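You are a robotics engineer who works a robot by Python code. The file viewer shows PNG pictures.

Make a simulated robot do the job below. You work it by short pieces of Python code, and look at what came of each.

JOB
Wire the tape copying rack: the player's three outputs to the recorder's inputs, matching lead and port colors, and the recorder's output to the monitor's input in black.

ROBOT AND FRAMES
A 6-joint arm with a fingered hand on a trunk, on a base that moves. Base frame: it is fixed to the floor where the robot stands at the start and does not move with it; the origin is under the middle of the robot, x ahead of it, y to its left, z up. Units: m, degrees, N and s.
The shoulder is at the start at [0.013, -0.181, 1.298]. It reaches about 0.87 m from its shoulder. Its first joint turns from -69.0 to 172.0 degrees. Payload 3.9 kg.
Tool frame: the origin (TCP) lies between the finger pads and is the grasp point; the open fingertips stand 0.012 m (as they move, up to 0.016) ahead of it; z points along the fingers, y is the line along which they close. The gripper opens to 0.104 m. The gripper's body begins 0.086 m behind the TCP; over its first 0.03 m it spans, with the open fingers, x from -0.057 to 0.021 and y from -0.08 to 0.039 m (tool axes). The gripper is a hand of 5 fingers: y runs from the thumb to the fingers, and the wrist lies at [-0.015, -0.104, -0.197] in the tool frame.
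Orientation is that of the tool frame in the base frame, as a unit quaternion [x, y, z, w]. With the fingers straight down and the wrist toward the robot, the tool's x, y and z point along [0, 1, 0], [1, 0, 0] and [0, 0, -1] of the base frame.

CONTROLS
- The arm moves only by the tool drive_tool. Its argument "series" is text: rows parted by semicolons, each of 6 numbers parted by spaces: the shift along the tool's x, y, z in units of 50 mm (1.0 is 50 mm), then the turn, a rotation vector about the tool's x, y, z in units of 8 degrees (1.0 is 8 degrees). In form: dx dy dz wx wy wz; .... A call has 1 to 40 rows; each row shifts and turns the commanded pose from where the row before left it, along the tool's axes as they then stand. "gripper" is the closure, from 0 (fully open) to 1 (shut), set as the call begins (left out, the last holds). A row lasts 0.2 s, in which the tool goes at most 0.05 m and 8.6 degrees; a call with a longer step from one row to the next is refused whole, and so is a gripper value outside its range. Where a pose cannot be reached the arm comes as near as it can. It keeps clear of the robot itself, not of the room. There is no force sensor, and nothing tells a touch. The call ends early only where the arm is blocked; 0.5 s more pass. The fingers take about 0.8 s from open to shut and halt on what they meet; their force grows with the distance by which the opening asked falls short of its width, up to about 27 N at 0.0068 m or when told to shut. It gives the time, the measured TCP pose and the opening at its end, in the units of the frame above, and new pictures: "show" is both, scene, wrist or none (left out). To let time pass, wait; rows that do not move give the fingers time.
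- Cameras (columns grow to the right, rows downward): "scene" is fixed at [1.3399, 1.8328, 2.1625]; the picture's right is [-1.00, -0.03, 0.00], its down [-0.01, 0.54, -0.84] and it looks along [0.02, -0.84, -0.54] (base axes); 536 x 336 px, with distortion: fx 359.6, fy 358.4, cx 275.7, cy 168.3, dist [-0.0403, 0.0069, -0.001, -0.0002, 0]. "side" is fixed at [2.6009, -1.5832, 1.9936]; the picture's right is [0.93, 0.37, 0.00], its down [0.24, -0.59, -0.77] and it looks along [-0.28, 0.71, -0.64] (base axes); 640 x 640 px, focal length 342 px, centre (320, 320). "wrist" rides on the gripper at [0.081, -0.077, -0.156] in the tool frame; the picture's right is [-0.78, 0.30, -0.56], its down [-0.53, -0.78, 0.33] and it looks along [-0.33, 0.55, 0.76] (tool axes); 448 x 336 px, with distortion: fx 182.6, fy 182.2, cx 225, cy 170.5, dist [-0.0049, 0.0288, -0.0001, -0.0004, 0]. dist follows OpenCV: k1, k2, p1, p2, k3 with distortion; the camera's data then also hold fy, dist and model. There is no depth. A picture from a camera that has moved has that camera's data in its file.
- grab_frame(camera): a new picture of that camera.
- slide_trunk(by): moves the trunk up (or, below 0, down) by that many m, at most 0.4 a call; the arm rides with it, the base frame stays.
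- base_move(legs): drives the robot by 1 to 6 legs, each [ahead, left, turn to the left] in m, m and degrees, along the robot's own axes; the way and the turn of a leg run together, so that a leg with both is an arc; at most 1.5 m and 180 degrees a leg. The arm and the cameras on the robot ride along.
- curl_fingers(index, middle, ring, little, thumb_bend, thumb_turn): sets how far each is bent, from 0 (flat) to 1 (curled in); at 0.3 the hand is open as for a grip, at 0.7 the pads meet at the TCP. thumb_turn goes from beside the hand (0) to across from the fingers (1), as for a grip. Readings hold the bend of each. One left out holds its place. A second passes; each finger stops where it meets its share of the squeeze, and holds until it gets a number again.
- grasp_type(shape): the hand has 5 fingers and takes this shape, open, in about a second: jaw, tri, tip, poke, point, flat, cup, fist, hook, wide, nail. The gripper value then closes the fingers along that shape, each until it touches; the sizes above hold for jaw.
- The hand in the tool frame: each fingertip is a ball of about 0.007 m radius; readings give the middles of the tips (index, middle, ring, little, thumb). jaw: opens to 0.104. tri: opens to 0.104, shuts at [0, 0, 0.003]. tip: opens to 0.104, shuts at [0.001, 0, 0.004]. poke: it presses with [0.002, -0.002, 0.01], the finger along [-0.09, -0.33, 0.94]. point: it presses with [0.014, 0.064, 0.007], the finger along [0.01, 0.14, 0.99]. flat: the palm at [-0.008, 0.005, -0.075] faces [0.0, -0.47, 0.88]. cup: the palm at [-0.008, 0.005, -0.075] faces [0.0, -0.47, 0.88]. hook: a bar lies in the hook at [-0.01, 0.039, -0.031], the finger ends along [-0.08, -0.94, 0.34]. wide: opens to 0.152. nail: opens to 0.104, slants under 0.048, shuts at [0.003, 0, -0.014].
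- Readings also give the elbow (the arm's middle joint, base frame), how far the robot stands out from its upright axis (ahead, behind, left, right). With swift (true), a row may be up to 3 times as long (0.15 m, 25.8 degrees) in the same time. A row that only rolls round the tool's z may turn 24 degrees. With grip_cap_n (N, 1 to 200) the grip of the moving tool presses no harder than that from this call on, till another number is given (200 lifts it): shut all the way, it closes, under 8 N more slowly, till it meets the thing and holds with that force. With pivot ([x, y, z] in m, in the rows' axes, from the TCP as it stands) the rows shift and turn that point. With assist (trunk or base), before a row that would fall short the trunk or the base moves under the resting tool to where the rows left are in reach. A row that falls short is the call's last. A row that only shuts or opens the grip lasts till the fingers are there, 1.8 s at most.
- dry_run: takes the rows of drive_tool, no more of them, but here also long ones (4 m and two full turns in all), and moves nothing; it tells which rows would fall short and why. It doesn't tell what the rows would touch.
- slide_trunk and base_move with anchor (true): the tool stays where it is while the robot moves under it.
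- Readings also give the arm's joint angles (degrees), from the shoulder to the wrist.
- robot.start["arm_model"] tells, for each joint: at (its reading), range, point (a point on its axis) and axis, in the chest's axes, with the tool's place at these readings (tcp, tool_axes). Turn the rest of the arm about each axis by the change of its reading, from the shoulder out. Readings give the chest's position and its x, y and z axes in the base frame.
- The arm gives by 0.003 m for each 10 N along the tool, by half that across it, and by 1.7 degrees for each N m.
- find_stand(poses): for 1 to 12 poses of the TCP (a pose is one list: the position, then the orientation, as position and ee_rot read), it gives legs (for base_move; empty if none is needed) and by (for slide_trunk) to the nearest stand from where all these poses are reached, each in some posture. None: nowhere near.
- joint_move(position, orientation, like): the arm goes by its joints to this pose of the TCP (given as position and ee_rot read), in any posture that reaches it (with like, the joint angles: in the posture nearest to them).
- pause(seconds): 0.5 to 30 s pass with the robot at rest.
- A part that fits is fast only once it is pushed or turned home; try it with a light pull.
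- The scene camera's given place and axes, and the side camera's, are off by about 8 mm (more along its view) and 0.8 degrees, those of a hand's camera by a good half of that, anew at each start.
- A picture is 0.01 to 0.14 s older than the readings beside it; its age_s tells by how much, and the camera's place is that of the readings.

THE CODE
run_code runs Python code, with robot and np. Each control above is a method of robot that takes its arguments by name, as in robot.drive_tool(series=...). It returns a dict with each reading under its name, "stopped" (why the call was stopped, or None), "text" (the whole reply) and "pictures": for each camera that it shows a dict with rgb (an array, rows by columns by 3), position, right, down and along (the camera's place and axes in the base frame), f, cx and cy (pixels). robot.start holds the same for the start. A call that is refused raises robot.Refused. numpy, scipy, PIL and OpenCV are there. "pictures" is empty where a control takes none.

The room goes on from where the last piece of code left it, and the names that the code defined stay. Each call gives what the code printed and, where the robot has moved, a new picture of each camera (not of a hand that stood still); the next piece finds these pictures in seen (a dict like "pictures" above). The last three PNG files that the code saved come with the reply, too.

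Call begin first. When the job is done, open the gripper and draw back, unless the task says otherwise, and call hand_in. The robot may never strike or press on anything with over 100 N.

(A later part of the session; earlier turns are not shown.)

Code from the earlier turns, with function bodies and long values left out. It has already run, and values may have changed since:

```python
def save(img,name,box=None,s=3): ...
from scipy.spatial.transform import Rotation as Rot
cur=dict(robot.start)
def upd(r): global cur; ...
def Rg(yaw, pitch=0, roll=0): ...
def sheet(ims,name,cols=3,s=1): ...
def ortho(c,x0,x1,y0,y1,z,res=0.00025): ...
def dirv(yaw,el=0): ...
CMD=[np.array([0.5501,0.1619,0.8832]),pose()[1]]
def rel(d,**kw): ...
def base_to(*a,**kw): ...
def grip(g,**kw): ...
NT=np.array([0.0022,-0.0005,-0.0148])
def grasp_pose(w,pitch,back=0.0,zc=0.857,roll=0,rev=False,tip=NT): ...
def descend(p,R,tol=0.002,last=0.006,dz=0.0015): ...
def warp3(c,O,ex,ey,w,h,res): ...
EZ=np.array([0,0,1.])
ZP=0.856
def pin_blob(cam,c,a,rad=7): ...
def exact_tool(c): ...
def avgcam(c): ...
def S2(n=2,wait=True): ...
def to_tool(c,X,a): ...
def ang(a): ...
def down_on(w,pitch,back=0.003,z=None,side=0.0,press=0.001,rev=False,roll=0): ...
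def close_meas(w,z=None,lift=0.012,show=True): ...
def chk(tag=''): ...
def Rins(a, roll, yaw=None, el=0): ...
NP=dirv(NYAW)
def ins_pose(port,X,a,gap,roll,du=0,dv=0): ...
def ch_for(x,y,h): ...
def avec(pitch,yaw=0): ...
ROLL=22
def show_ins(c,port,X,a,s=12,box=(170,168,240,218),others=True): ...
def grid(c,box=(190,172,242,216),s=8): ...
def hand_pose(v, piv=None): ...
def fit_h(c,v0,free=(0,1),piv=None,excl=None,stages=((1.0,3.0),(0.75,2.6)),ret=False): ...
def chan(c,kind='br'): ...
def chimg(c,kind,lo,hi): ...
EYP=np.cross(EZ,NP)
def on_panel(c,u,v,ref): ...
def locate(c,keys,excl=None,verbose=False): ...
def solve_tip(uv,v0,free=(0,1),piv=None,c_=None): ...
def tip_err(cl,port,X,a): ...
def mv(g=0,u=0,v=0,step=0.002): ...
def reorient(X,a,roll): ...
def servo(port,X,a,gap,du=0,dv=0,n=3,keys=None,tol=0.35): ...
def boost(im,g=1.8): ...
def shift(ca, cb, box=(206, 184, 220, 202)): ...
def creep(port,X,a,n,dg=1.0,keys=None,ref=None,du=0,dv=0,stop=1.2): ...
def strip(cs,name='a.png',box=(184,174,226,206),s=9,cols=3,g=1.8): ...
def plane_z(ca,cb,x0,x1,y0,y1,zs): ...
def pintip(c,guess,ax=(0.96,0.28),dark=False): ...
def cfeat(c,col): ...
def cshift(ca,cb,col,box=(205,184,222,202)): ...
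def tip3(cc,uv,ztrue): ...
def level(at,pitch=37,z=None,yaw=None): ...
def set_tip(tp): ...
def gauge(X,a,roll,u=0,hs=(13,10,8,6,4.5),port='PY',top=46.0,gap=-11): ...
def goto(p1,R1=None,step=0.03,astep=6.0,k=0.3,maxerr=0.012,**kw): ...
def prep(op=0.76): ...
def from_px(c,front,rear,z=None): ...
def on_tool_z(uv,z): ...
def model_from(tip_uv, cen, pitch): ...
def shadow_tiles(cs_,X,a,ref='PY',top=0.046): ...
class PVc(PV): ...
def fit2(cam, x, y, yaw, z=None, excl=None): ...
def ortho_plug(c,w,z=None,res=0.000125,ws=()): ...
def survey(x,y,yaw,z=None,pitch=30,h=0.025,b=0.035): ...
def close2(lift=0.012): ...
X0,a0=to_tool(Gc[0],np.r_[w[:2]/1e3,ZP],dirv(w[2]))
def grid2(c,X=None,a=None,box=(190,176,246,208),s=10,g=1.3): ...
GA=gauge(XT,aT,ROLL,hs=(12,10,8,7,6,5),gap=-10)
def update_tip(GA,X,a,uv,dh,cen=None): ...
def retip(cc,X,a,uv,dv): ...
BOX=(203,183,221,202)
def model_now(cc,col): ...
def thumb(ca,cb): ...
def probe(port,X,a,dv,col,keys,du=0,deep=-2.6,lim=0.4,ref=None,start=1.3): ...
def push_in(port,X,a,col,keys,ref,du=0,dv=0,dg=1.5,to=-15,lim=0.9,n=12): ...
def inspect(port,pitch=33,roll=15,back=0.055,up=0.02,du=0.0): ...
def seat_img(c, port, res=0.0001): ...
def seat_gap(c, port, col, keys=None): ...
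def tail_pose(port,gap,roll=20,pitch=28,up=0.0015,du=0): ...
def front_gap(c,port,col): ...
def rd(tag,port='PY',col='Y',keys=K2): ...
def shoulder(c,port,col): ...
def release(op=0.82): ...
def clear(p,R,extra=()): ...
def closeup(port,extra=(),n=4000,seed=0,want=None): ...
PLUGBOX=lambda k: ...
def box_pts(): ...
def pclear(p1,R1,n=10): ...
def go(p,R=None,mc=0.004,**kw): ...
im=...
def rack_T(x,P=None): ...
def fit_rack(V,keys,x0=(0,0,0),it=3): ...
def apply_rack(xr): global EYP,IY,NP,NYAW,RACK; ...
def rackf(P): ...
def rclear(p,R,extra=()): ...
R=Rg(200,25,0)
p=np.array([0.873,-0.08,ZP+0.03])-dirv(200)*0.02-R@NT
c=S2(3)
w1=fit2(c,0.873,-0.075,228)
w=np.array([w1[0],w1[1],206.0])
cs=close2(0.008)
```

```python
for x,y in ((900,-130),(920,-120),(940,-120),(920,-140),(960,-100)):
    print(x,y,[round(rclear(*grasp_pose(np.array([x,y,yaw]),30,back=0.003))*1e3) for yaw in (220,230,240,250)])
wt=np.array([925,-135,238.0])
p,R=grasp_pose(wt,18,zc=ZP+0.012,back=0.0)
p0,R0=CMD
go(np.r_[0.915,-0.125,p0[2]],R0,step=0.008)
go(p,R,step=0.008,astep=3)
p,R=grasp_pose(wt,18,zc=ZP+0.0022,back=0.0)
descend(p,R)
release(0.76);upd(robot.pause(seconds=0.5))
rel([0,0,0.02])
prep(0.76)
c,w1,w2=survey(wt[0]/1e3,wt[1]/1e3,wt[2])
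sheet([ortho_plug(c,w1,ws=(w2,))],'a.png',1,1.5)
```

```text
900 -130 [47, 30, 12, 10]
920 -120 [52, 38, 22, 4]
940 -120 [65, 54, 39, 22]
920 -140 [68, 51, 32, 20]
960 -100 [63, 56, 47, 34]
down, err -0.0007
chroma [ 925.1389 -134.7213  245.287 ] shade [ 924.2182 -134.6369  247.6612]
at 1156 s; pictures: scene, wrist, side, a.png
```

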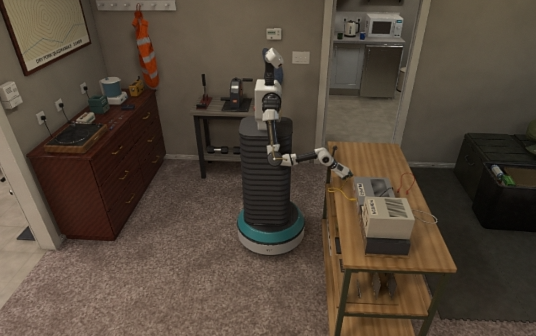

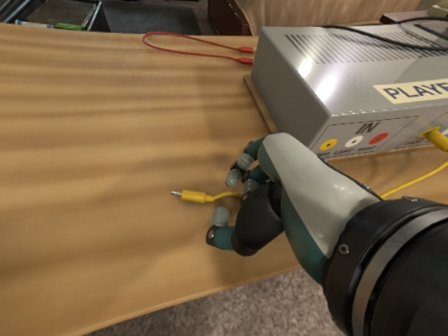

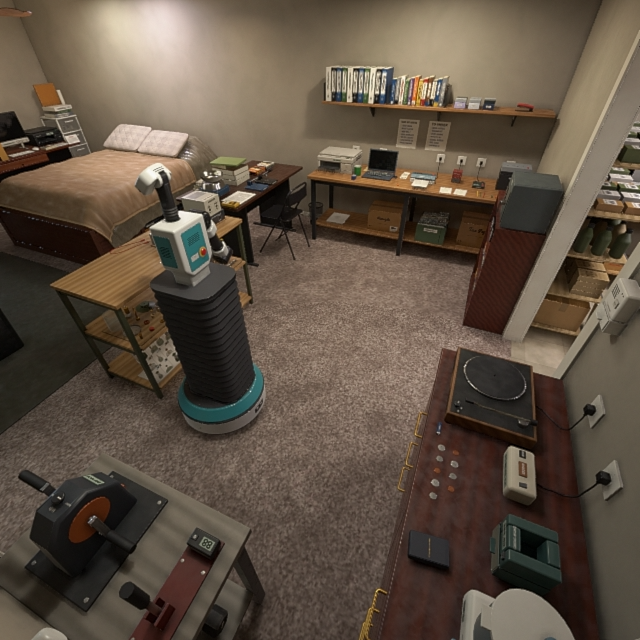

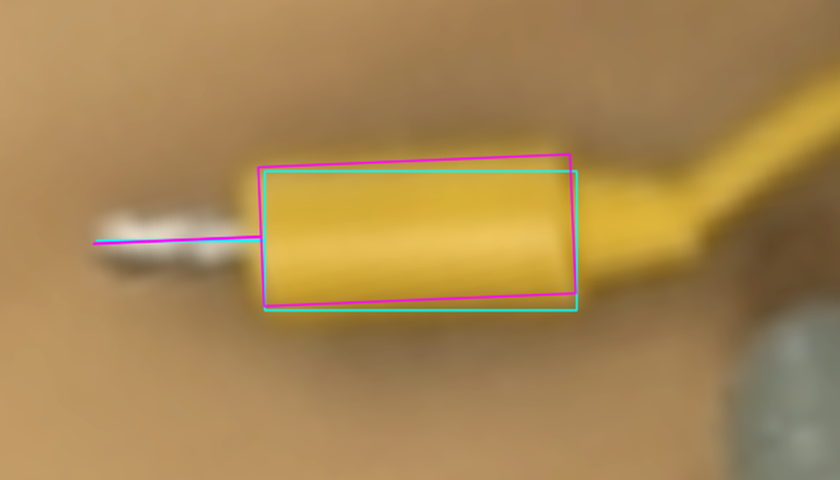

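```python
cA=c;wA=(w1+w2)/2
R=Rg(245,35,0);p=np.r_[wA[:2]/1e3,ZP+0.04]-dirv(245)*0.10-R[:,1]*0.035-R@NT
print(rclear(p,R))
go(p,R,step=0.01);cB=S2(3)
def ortho_big(c,w,z=None,res=0.00025,L=0.16,W=0.1,off=0.04):
    z=z or ZP;a=dirv(w[2]);l=np.cross(EZ,a);O=np.r_[w[:2]/1e3,z]-a*off
    return boost(warp3(c,O,-a,-l,L,W,res)[:int(W/res),:int(L/res)],1.25).copy()
sheet([ortho_big(cA,wA,z=0.853),ortho_big(cB,wA,z=0.853)],'a.png',2,1)
```

```text
0.05833907457277671
at 1159 s; pictures: scene, wrist, side, a.png
```

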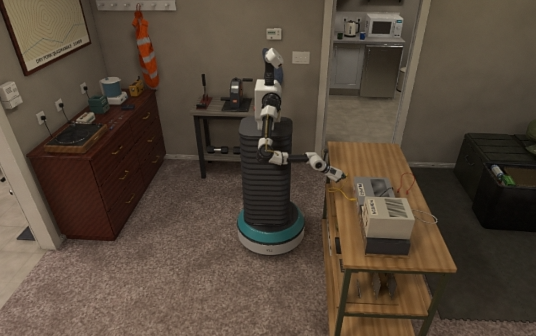

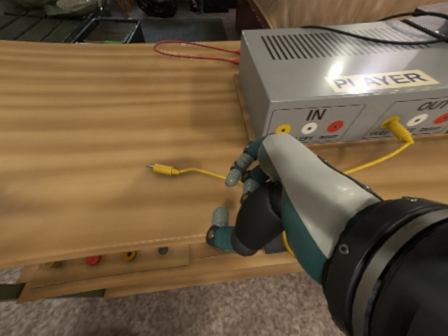

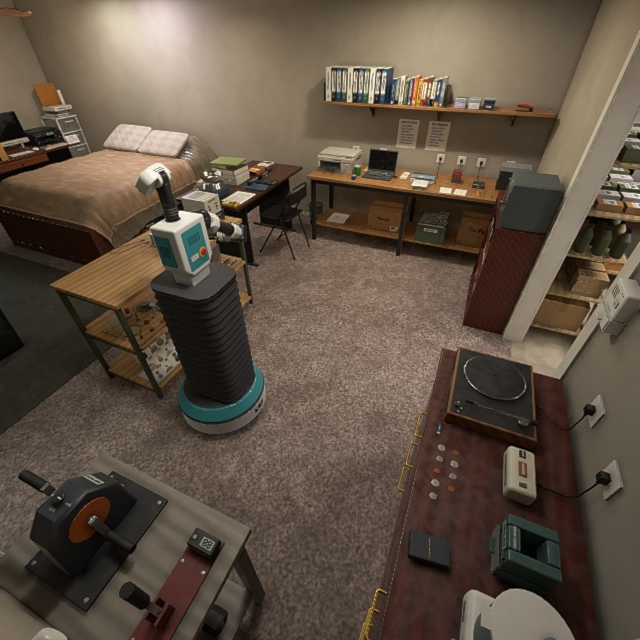

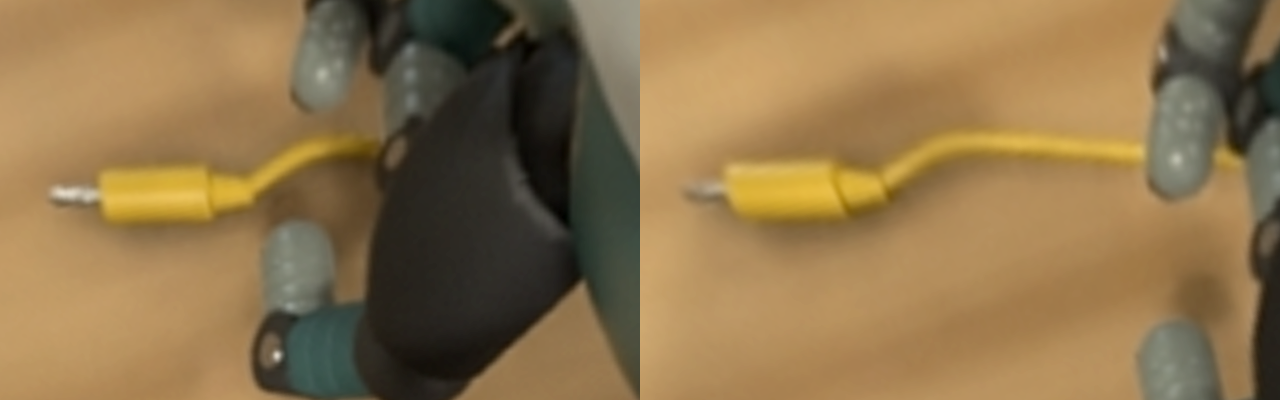

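```python
w=wA.copy();w[2]=246
print(rclear(*grasp_pose(w,30,back=0.003)))
c0,dz=down_on(w,30,back=0.003)
cs=close2(0.012)
sheet([grid2(x,box=(180,165,260,225),s=6) for x in cs],'a.png',3)
X0,a0=to_tool(cs[0],np.r_[w[:2]/1e3,ZP],dirv(w[2]));print(X0*1e3,ang(a0))
```

```text
0.0221163071994048
down, err 0.0001
pitch 30 tip z above axis 0.0019
width 0.0053 0.0052 [0.0026, 0.0095, -0.0136] [0.0024, -0.0143, -0.015]
[  4.3183  -0.9924 -11.4762] (np.float64(29.83), np.float64(0.1))
at 1169 s; pictures: scene, wrist, side, a.png
```

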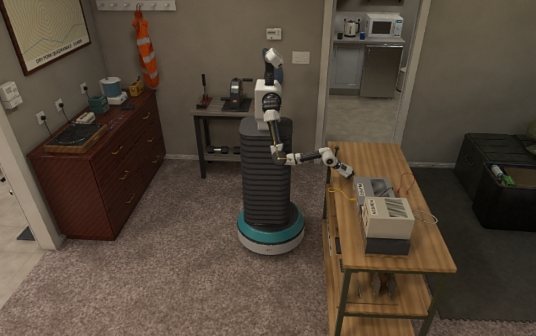

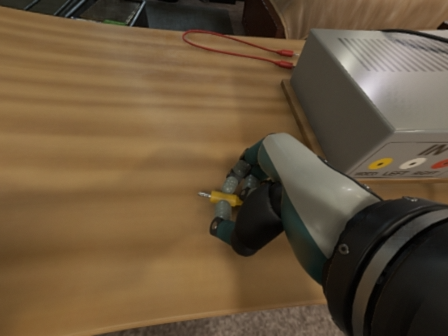

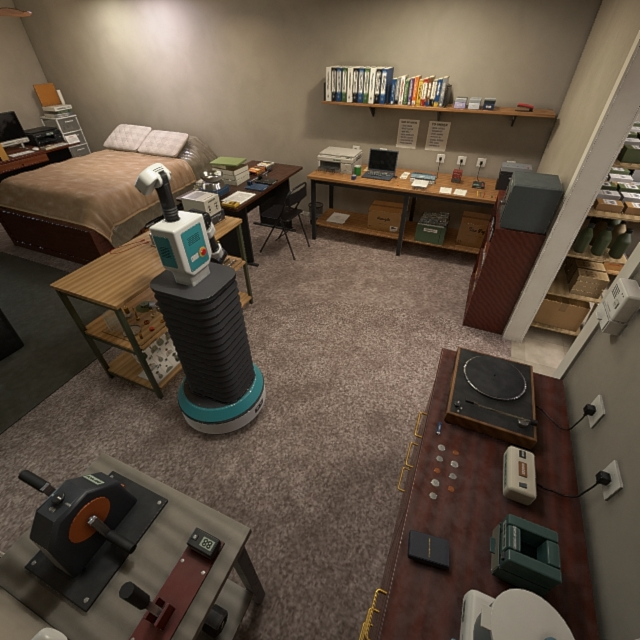

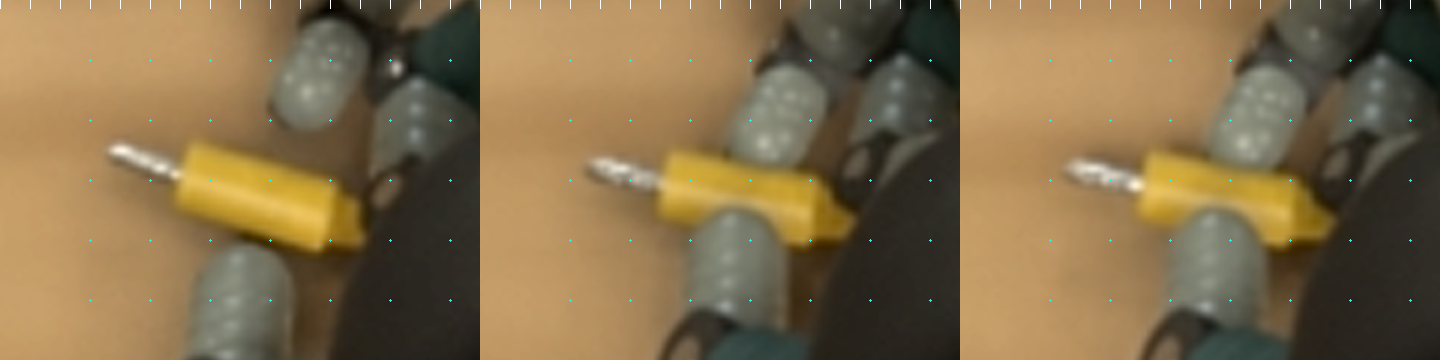

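```python
T=[cs[2]]
XT,aT=model_from((197.9,192.6),X0,30);print(XT*1e3,ang(aT))
go(CMD[0]+[0.01,0,0.06],step=0.008);chk('up')
R=Rins(aT,ROLL)
go(np.array([0.98,-0.08,1.0]),R,step=0.008,astep=2.5);chk('turn')
base_to(1.47,-0.28,180);chk('base')
GA=gauge(XT,aT,ROLL,hs=(12,10,8,7,6,5),gap=-10)
sheet(shadow_tiles(GA,XT,aT),'a.png',6,1.5)
sheet([grid2(x,XT,aT) for x in (T[0],T[-1],GA[0],GA[-1])],'b.png',2)
```

```text
len 26.054450876591602 (np.float64(30.0), np.float64(-7.74))
[  3.507   -0.8651 -11.9448] (np.float64(30.0), np.float64(-7.74))
up 1171.4 0.0052
Traceback (most recent call last):
  File "code124", line 5, in <module>
    go(np.array([0.98,-0.08,1.0]),R,step=0.008,astep=2.5);chk('turn')
    ~~^^^^^^^^^^^^^^^^^^^^^^^^^^^^^^^^^^^^^^^^^^^^^^^^^^^
  File "code115", line 21, in go
    if q is None: raise Exception('path fails at %.2f'%m)
                  ^^^^^^^^^^^^^^^^^^^^^^^^^^^^^^^^^^^^^^^
Exception: path fails at 1.00
at 1171 s; pictures: scene, wrist, side
```

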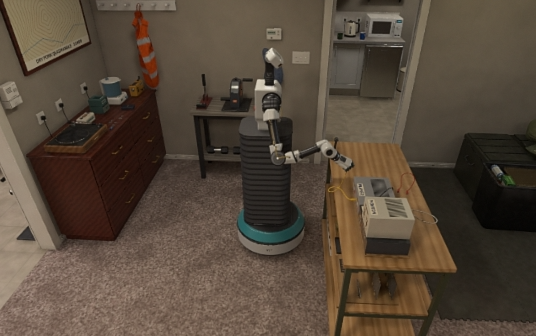

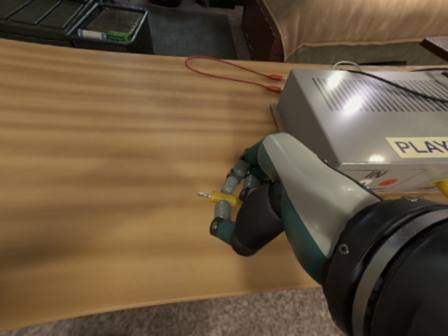

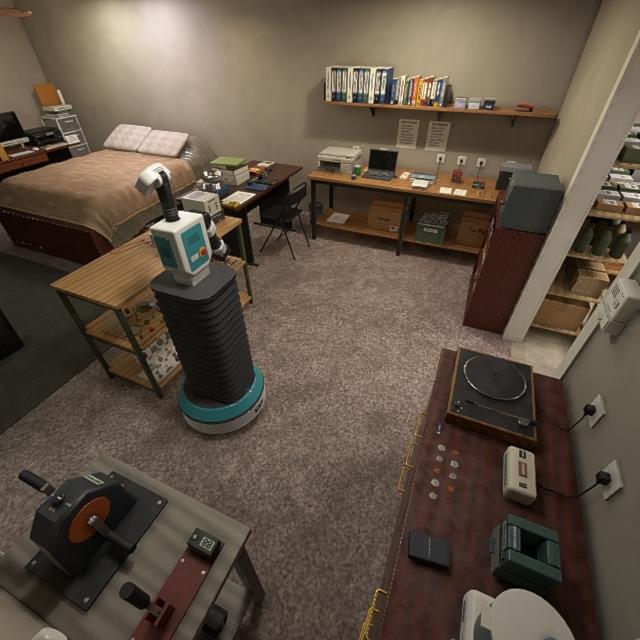

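```python
R=Rins(aT,ROLL)
go(np.array([0.92,-0.10,0.985]),Rg(215,30,8),step=0.008,astep=2.5);chk('turn')
go(np.array([0.915,-0.01,0.985]),R,step=0.008,astep=2.5);chk('turn')
base_to(1.47,-0.28,180);chk('base')
GA=gauge(XT,aT,ROLL,hs=(12,10,8,7,6,5),gap=-10)
sheet(shadow_tiles(GA,XT,aT),'a.png',6,1.5)
sheet([grid2(x,XT,aT) for x in (T[0],T[-1],GA[0],GA[-1])],'b.png',2)
```

```text
turn 1174.9 0.0052
turn 1179.6 0.0052
base [1.4706, -0.2778, 179.5] tcp [0.9498, 0.1743, 0.984]
base 1183.2 0.0052
at 1192 s; pictures: scene, wrist, side, a.png, b.png
```

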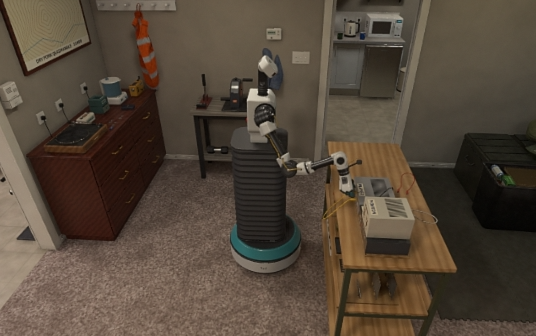

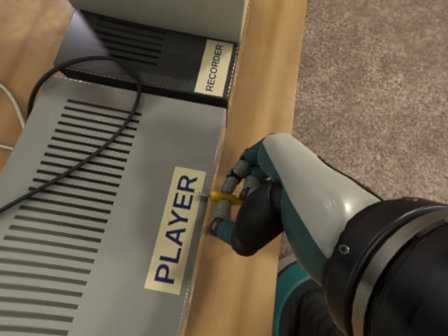

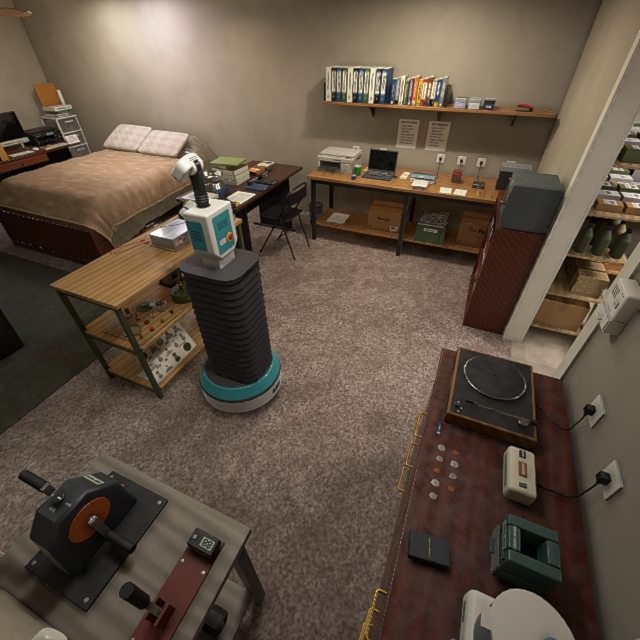

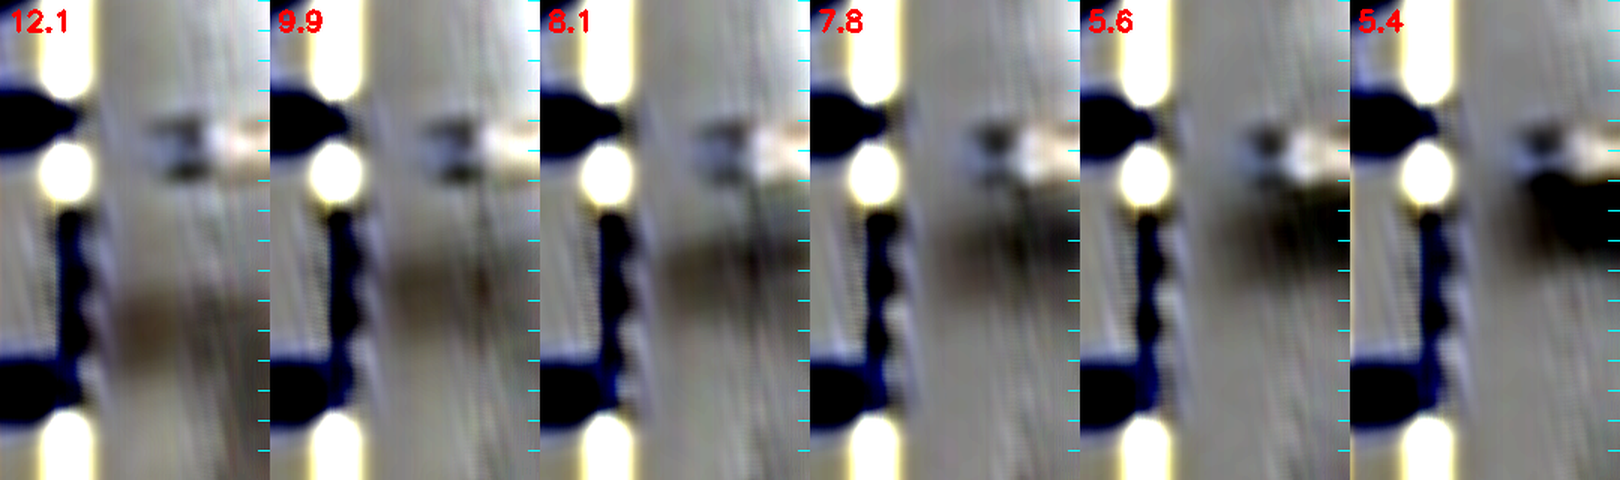

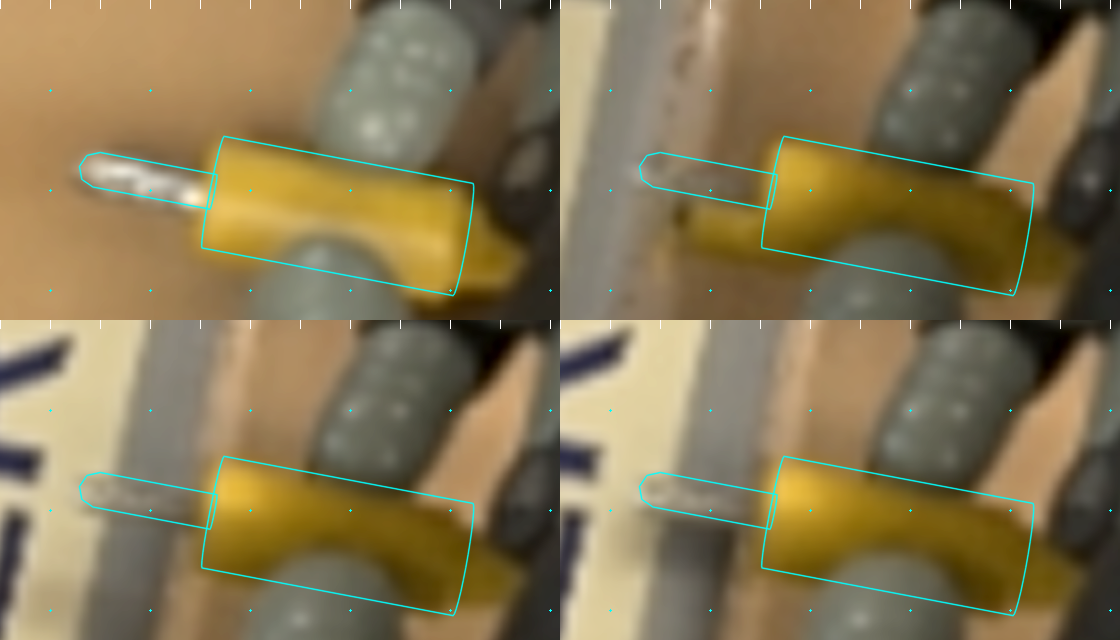

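```python
X,a=update_tip(GA,XT,aT,(197.9,192.7),-0.6)
rel([0.0,0,0.012]);mv(35,0,0,step=0.008)
base_to(1.475,-0.135,180)
p,R=ins_pose('RY',X,a,0.016,ROLL)
go(p+[0.004,0,0.05],R,step=0.008,astep=2.5)
go(p,R,step=0.006)
KR=['PW','PR','RW','RR']
cl=servo('RY',X,a,6,keys=KR)
locate(S2(2),KR+['RY'],verbose=True)
save(boost(show_ins(cl,'RY',X,a),1.4),'a.png',None,1)
```

```text
tip [26.4568 -4.3418  1.9754] len 27.065681964240568 (np.float64(31.24), np.float64(-7.38))
base [1.4805, -0.1354, 179.4] tcp [0.972, 0.3156, 0.9472]
tip gap,u,v [16.65 -0.98  1.19]
tip gap,u,v [ 5.11  0.17 -0.26]
tip gap,u,v [ 6.38  0.25 -0.37]
tip gap,u,v [ 5.51  0.16 -0.36]
corr [ 0.5   0.37  0.37  0.4  -0.4  -1.3 ] {'PW': [-0.07, -0.08], 'PR': [0.0, 0.34], 'RW': [-0.18, 0.27], 'RR': [0.12, -0.08], 'RY': [0.18, -1.12]}
at 1205 s; pictures: scene, wrist, side, a.png
```

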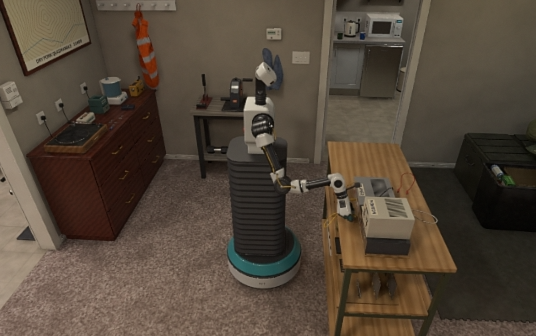

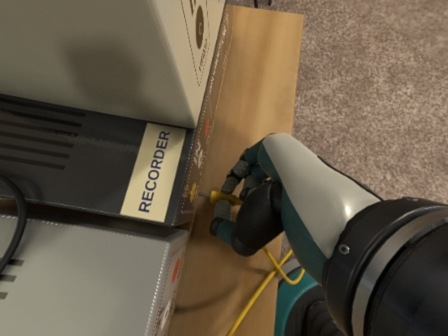

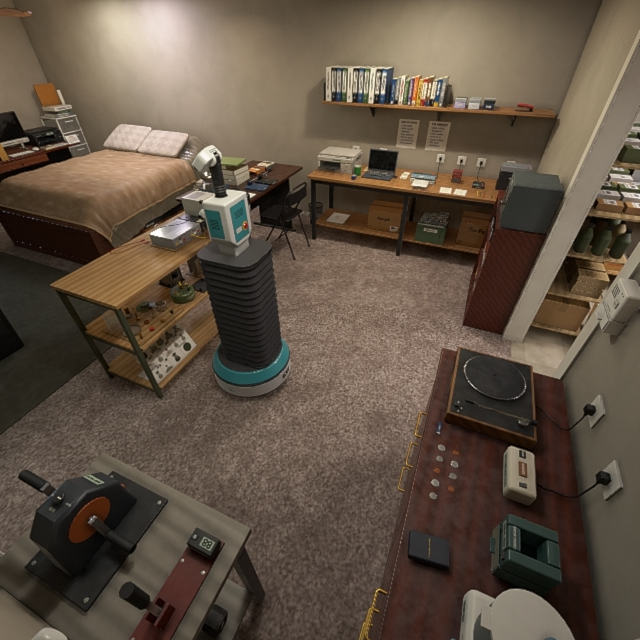

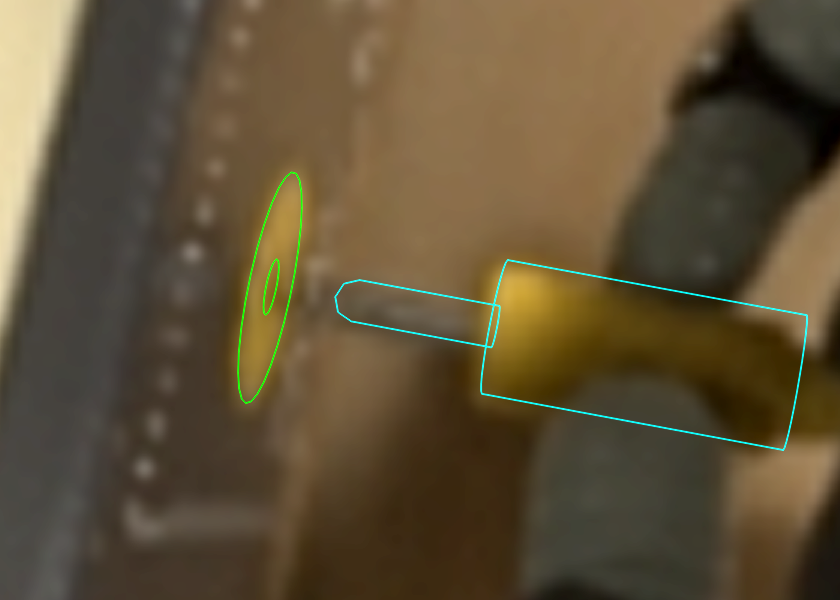

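```python
ref=cl
ok,out=probe('RY',X,a,0,'Y',KR,ref=ref)
print(ok)
sheet([boost(show_ins(x,'RY',X,a,s=7,box=(180,172,236,212)),1.5) for x in out[-6:]],'a.png',3)
```

```text
pre  [ 1.78 -0.13 -0.58] plug [ 0.12 -0.07] thumb [-0.05 -0.05]
  pre  [ 1.86 -0.16 -0.53] plug [ 0.06 -0.03] thumb [-0.1  -0.05]
  pre  [1.12 0.13 0.65] plug [ 0.06 -0.19] thumb [-0.1  0. ]
  hand [0.17 0.93 0.59] plug [ 0.09 -0.13] thumb [-0.15 -0.05]
  hand [-0.47  0.12  0.05] plug [0.24 0.07] thumb [-0.1  -0.05]
  hand [-1.3  -0.34  0.98] plug [0.21 0.01] thumb [0.   0.05]
  hand [-2.32 -0.06  0.07] plug [0.64 0.13] thumb [0.2 0. ]
False
at 1213 s; pictures: scene, wrist, side, a.png
```

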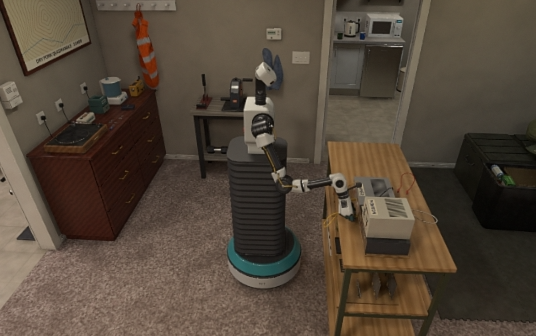

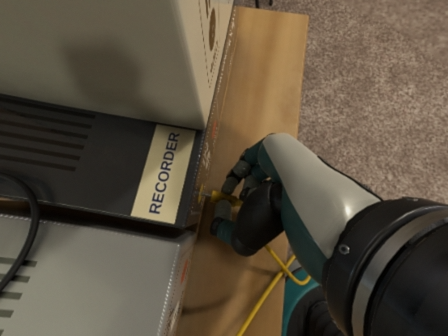

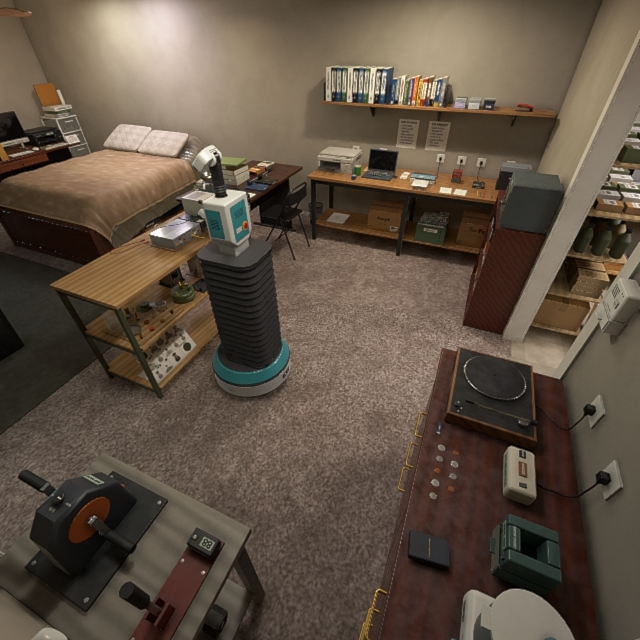

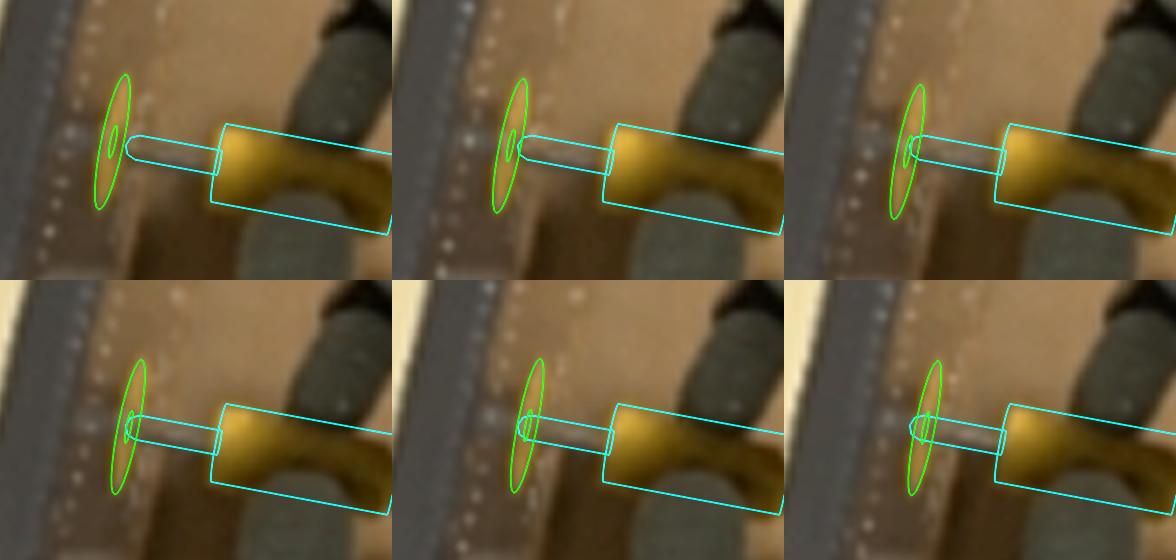

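```python
mv(4.5)
cl=locate(S2(3),KR);sh=cshift(ref,cl,'Y',BOX);print(sh,thumb(ref,cl),cur['gripper_width'])
X=X-a*sh[0]*0.001;ref=cl
ok,out=probe('RY',X,a,-1.5,'Y',KR,ref=ref)
print(ok)
sheet([boost(show_ins(x,'RY',X,a,s=7,box=(180,172,236,212)),1.5) for x in out[-6:]],'a.png',3)
```

```text
[0.302 0.036] [0.2 0.2] 0.0048
  pre  [ 1.24  1.22 -0.72] plug [0.08 0.08] thumb [ 0.05 -0.1 ]
  pre  [ 1.5  -0.38 -2.51] plug [0.17 0.31] thumb [ 0.15 -0.1 ]
  pre  [ 1.82 -0.34 -1.48] plug [0.16 0.15] thumb [ 0.05 -0.05]
  hand [ 0.26 -0.2  -1.2 ] plug [0.2  0.21] thumb [ 0.   -0.15]
  hand [-0.43 -0.37 -1.39] plug [0.18 0.26] thumb [ 0.05 -0.1 ]
  hand [-0.45 -0.38 -1.38] plug [0.27 0.34] thumb [ 0.1 -0.1]
  hand [-1.29  0.71 -1.55] plug [ 0.38 -0.05] thumb [ 0.15 -0.15]
  hand [-1.95  0.43 -1.19] plug [ 0.49 -0.07] thumb [ 0.25 -0.2 ]
False
at 1222 s; pictures: scene, wrist, side, a.png
```

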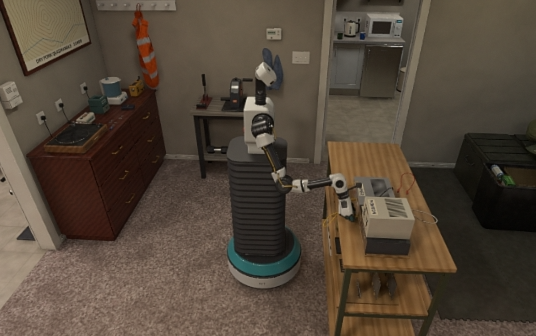

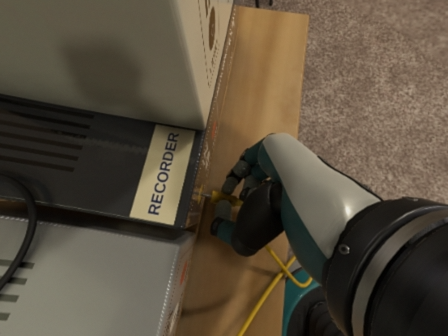

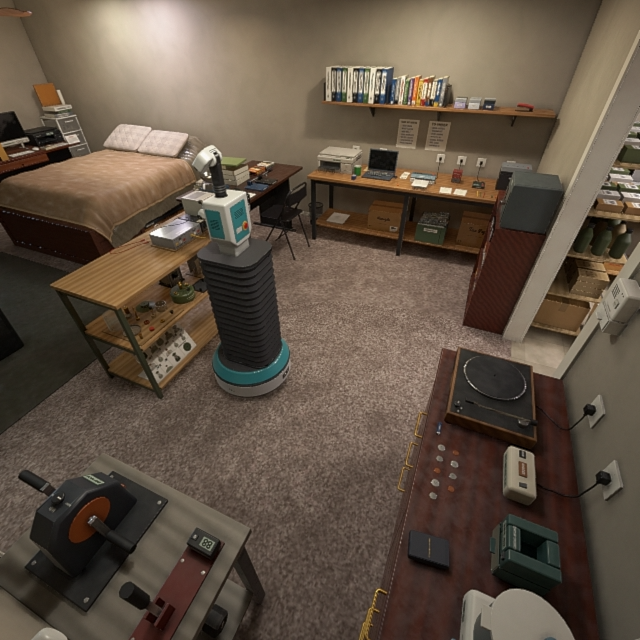

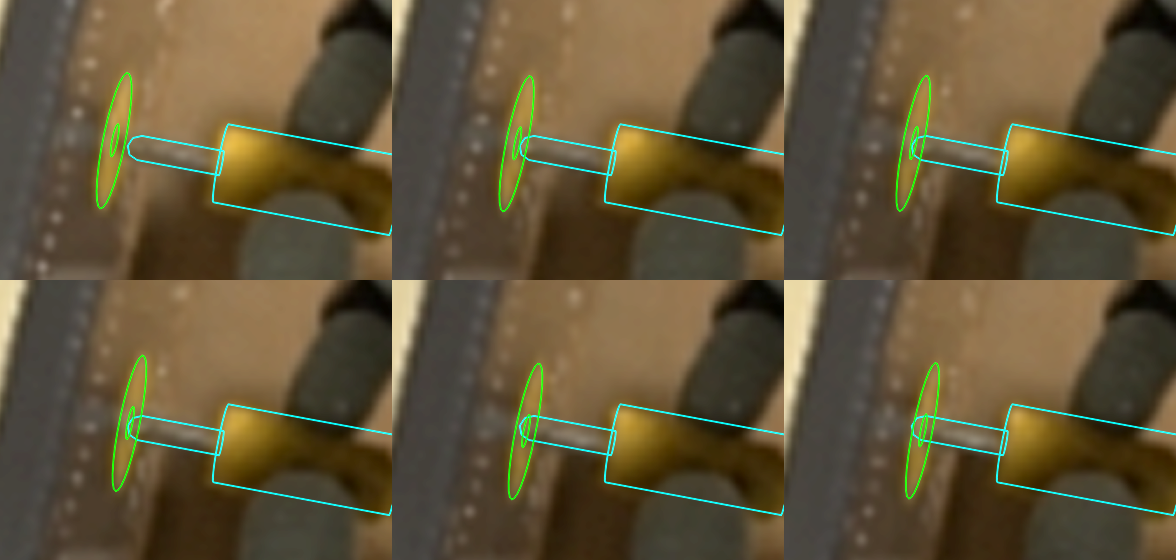

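```python
def stepin(port,X,a,col,keys,ref,g=-0.8,u=0,v=0):
    mv(g,u,v);cl=locate(S2(3),keys);e=tip_err(cl,port,X,a)
    print('  hand',e.round(2),'cmd-hand',((CMD[0]-exact_tool(cl)[0])@np.stack([NP,EYP,EZ],1)*1e3).round(1),'plug',cshift(ref,cl,col,BOX).round(2),'thumb',thumb(ref,cl).round(2),cur['gripper_width']);return cl
out=[stepin('RY',X,a,'Y',KR,ref,-0.8,-0.2,0),stepin('RY',X,a,'Y',KR,ref)]
strip([ref]+out,box=(188,178,236,208),s=10,g=1.8)
```

```text
hand [-2.72 -0.3  -0.84] cmd-hand [-0.8 -0.4 -0.3] plug [0.35 0.41] thumb [-0.1  -0.35] 0.0048
  hand [-3.18 -0.24 -1.55] cmd-hand [-1.1 -0.4  0.4] plug [0.61 0.59] thumb [-0.4 -0.1] 0.0046
at 1225 s; pictures: scene, wrist, side, a.png
```

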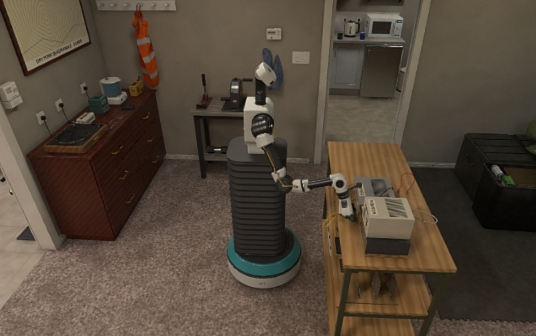

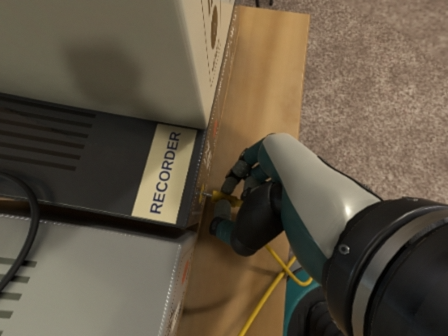

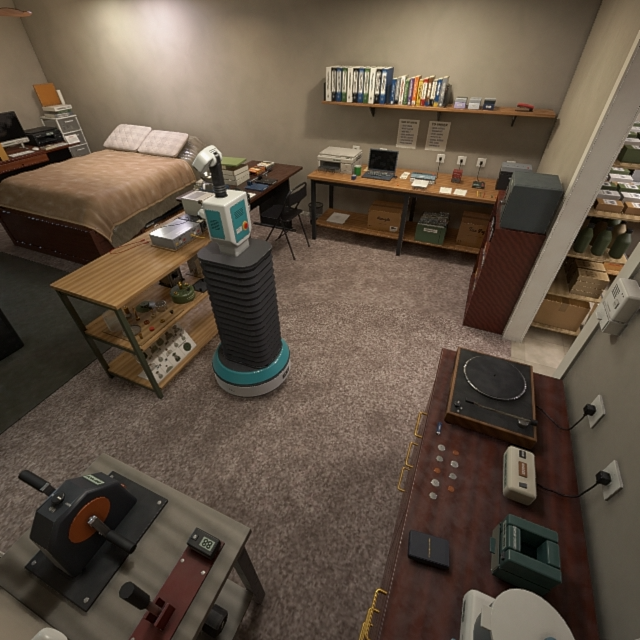

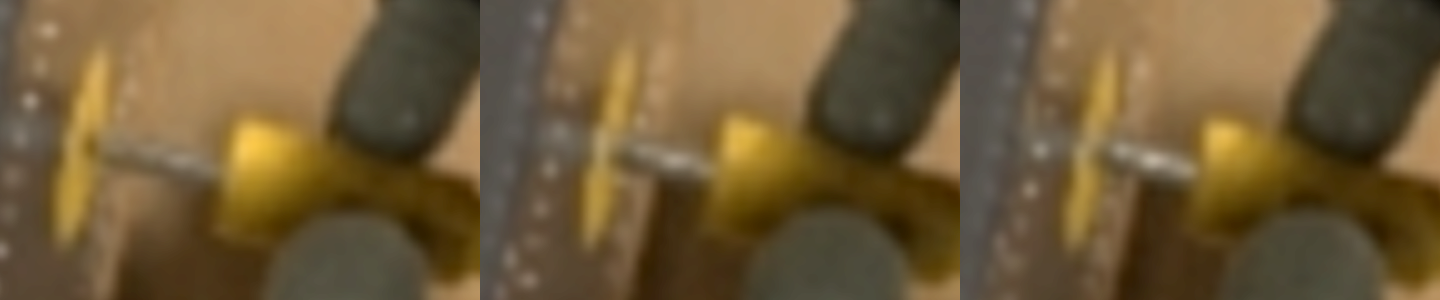

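```python
out=[stepin('RY',X,a,'Y',KR,ref,0,0.2,1.0),stepin('RY',X,a,'Y',KR,ref,0,0.1,1.0),stepin('RY',X,a,'Y',KR,ref,-0.8,0,0),stepin('RY',X,a,'Y',KR,ref,-0.8,0,0)]
strip([ref]+out,box=(188,178,236,208),s=10,g=1.8)
```

```text
hand [-3.13  0.09 -0.79] cmd-hand [-1.2 -0.6  0.6] plug [0.22 0.32] thumb [-0.45 -0.1 ] 0.0046
  hand [-3.2  -0.21 -0.05] cmd-hand [-1.1 -0.1  0.9] plug [-0.13  0.27] thumb [-0.55  0.05] 0.0047
  hand [-4.    0.55  0.93] cmd-hand [-1.1 -0.9 -0.1] plug [-0.06  0.19] thumb [-0.5  0. ] 0.0047
  hand [-4.51  0.83  2.4 ] cmd-hand [-1.4 -1.1 -1.5] plug [ 0.11 -0.02] thumb [-0.35  0.15] 0.0045
at 1229 s; pictures: scene, wrist, side, a.png
```

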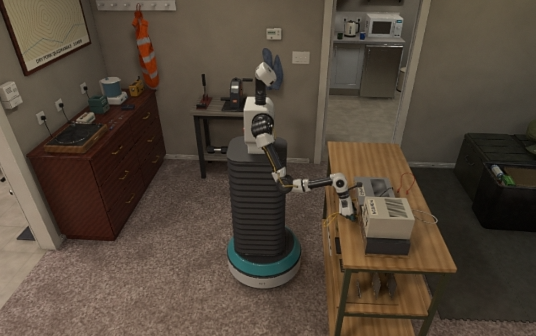

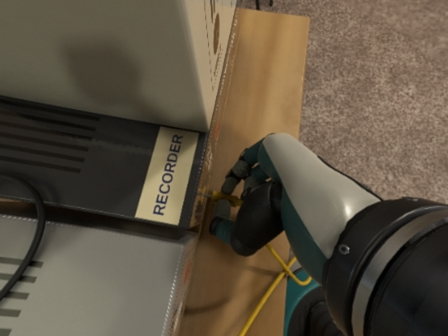

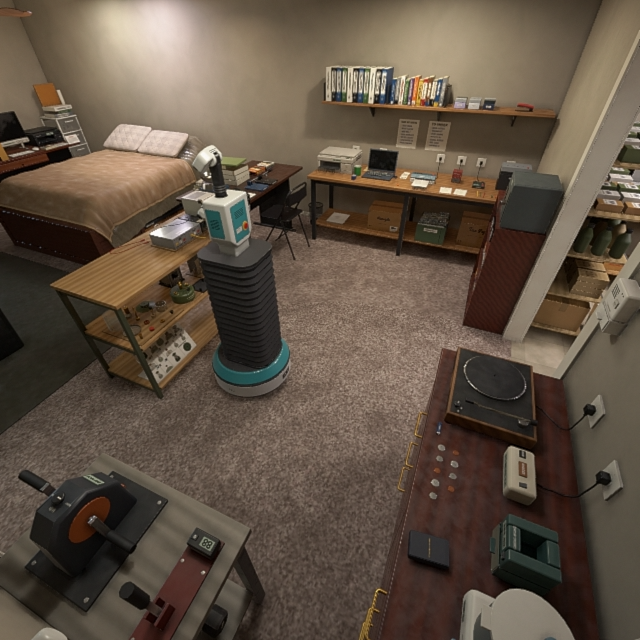

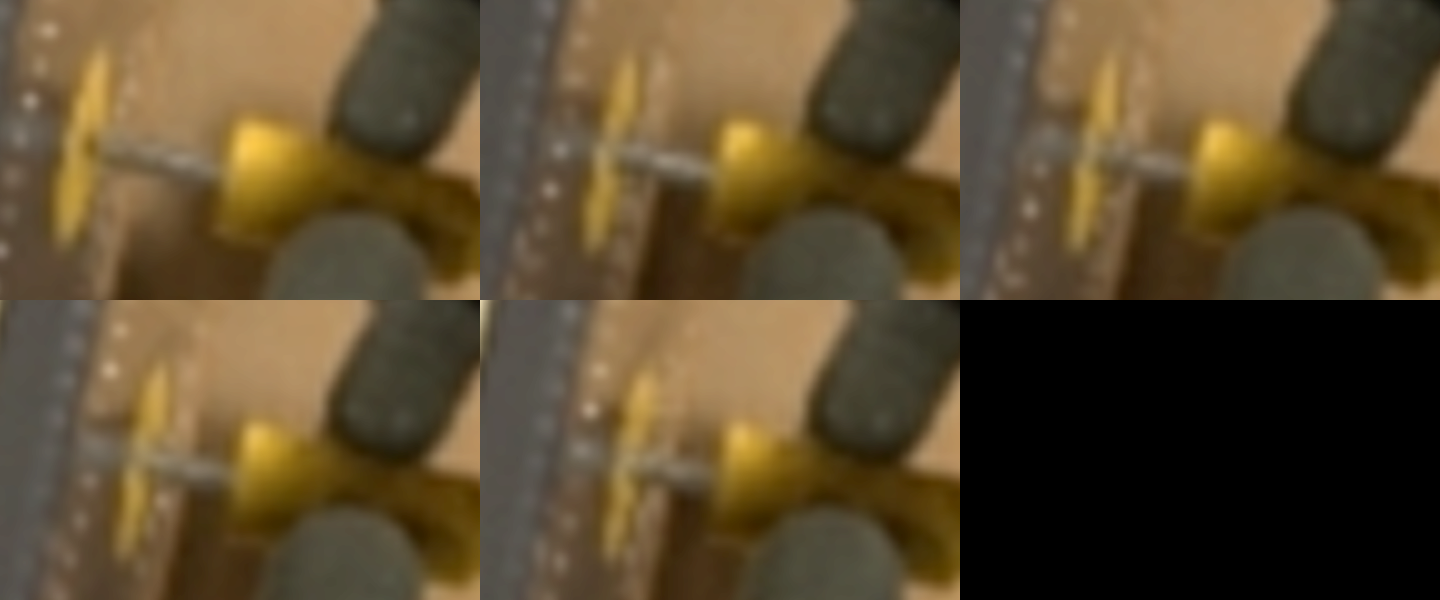

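```python
out=[stepin('RY',X,a,'Y',KR,ref,-1.0,-0.3,-0.3),stepin('RY',X,a,'Y',KR,ref,-1.0,0,0)]
out.append(stepin('RY',X,a,'Y',KR,ref,-1.0,0,0))
strip([ref]+out,box=(188,178,236,208),s=10,g=1.8)
```

```text
hand [-5.07  0.08  1.13] cmd-hand [-1.8 -0.7 -0.6] plug [0.36 0.37] thumb [-0.25  0.15] 0.0045
  hand [-6.76  0.02  0.83] cmd-hand [-1.1 -0.6 -0.2] plug [1.25 0.89] thumb [-0.35  0.2 ] 0.0045
  hand [-7.56  0.26  1.15] cmd-hand [-1.3 -0.9 -0.5] plug [1.14 0.91] thumb [-0.3  0.2] 0.0045
at 1232 s; pictures: scene, wrist, side, a.png
```

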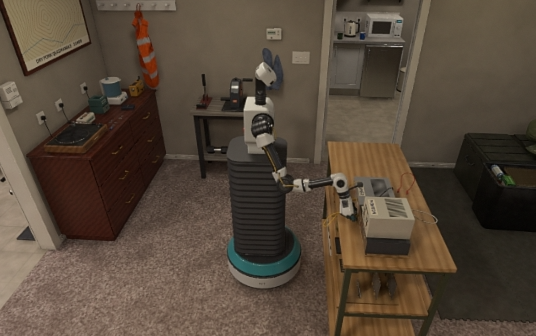

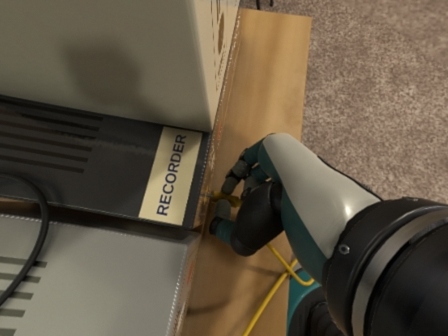

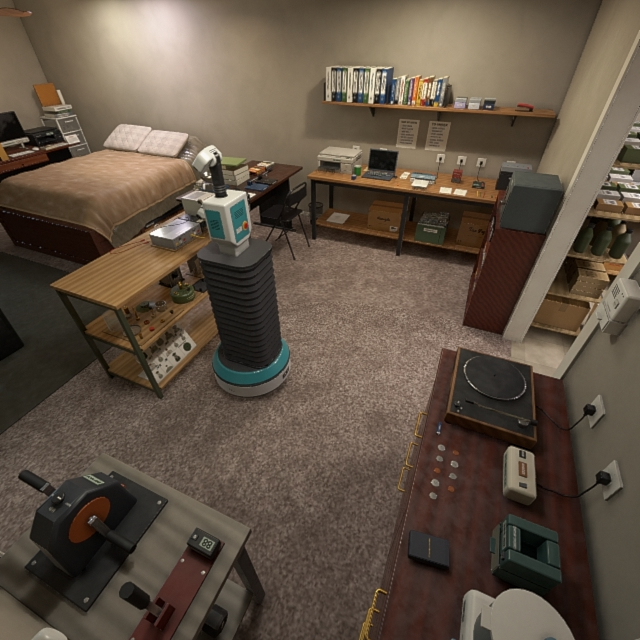

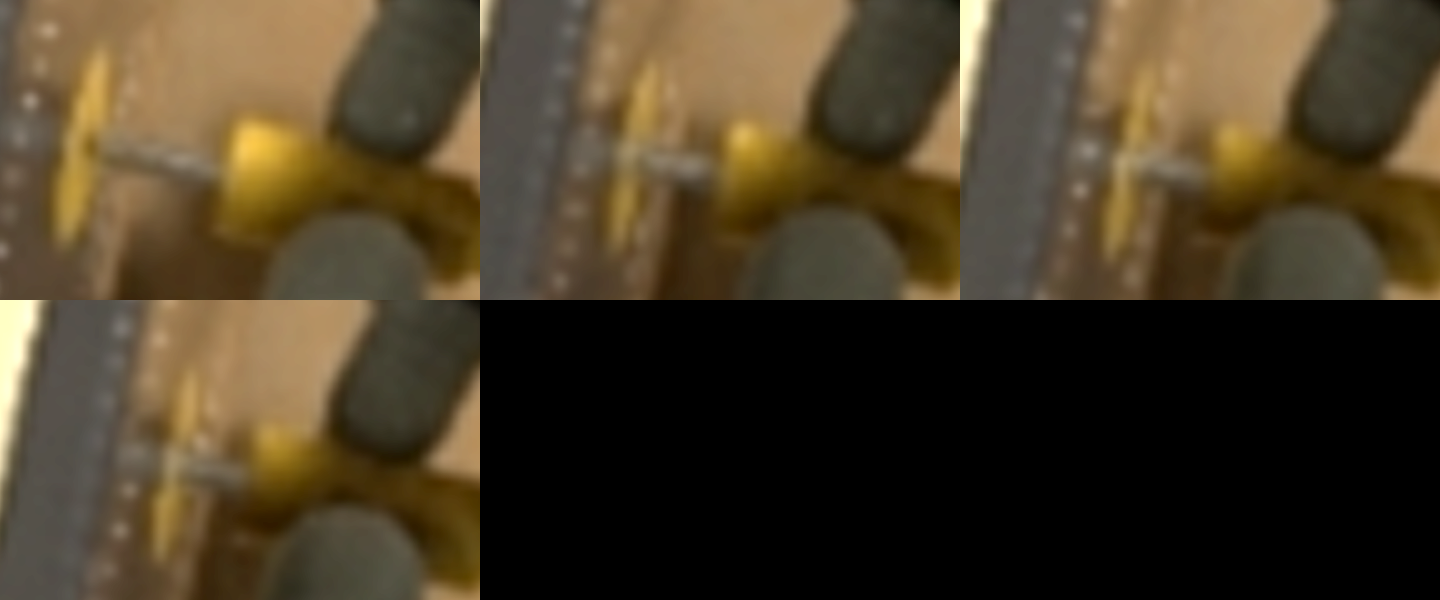

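```python
grip(1.0,grip_cap_n=14);upd(robot.pause(seconds=0.5))
out=[stepin('RY',X,a,'Y',KR,ref,0,0,0)]
for i in range(5): out.append(stepin('RY',X,a,'Y',KR,ref,-1.0,0,0))
strip(out,box=(188,178,236,208),s=10,g=2.2)
```

```text
hand [-7.83 -0.26  0.81] cmd-hand [-1.  -0.4 -0.2] plug [0.94 0.69] thumb [-0.25  0.05] 0.0037
  hand [-8.18  0.34  1.55] cmd-hand [-1.7 -1.  -1. ] plug [1.22 0.82] thumb [-0.2   0.25] 0.0037
  hand [-8.58  0.24  1.15] cmd-hand [-2.3 -0.9 -0.6] plug [1.25 0.73] thumb [-0.1   0.15] 0.0037
  hand [-8.72  0.58  1.54] cmd-hand [-3.2 -1.2 -1. ] plug [1.6  0.94] thumb [-0.05  0.2 ] 0.0035
  hand [-11.84   0.36   3.05] cmd-hand [-1.  -1.  -2.5] plug [3.55 2.13] thumb [0.25 0.5 ] 0.004
  hand [-11.6    0.27   3.25] cmd-hand [-2.3 -0.9 -2.7] plug [3.56 2.08] thumb [0.3 0.4] 0.0036
at 1239 s; pictures: scene, wrist, side, a.png
```

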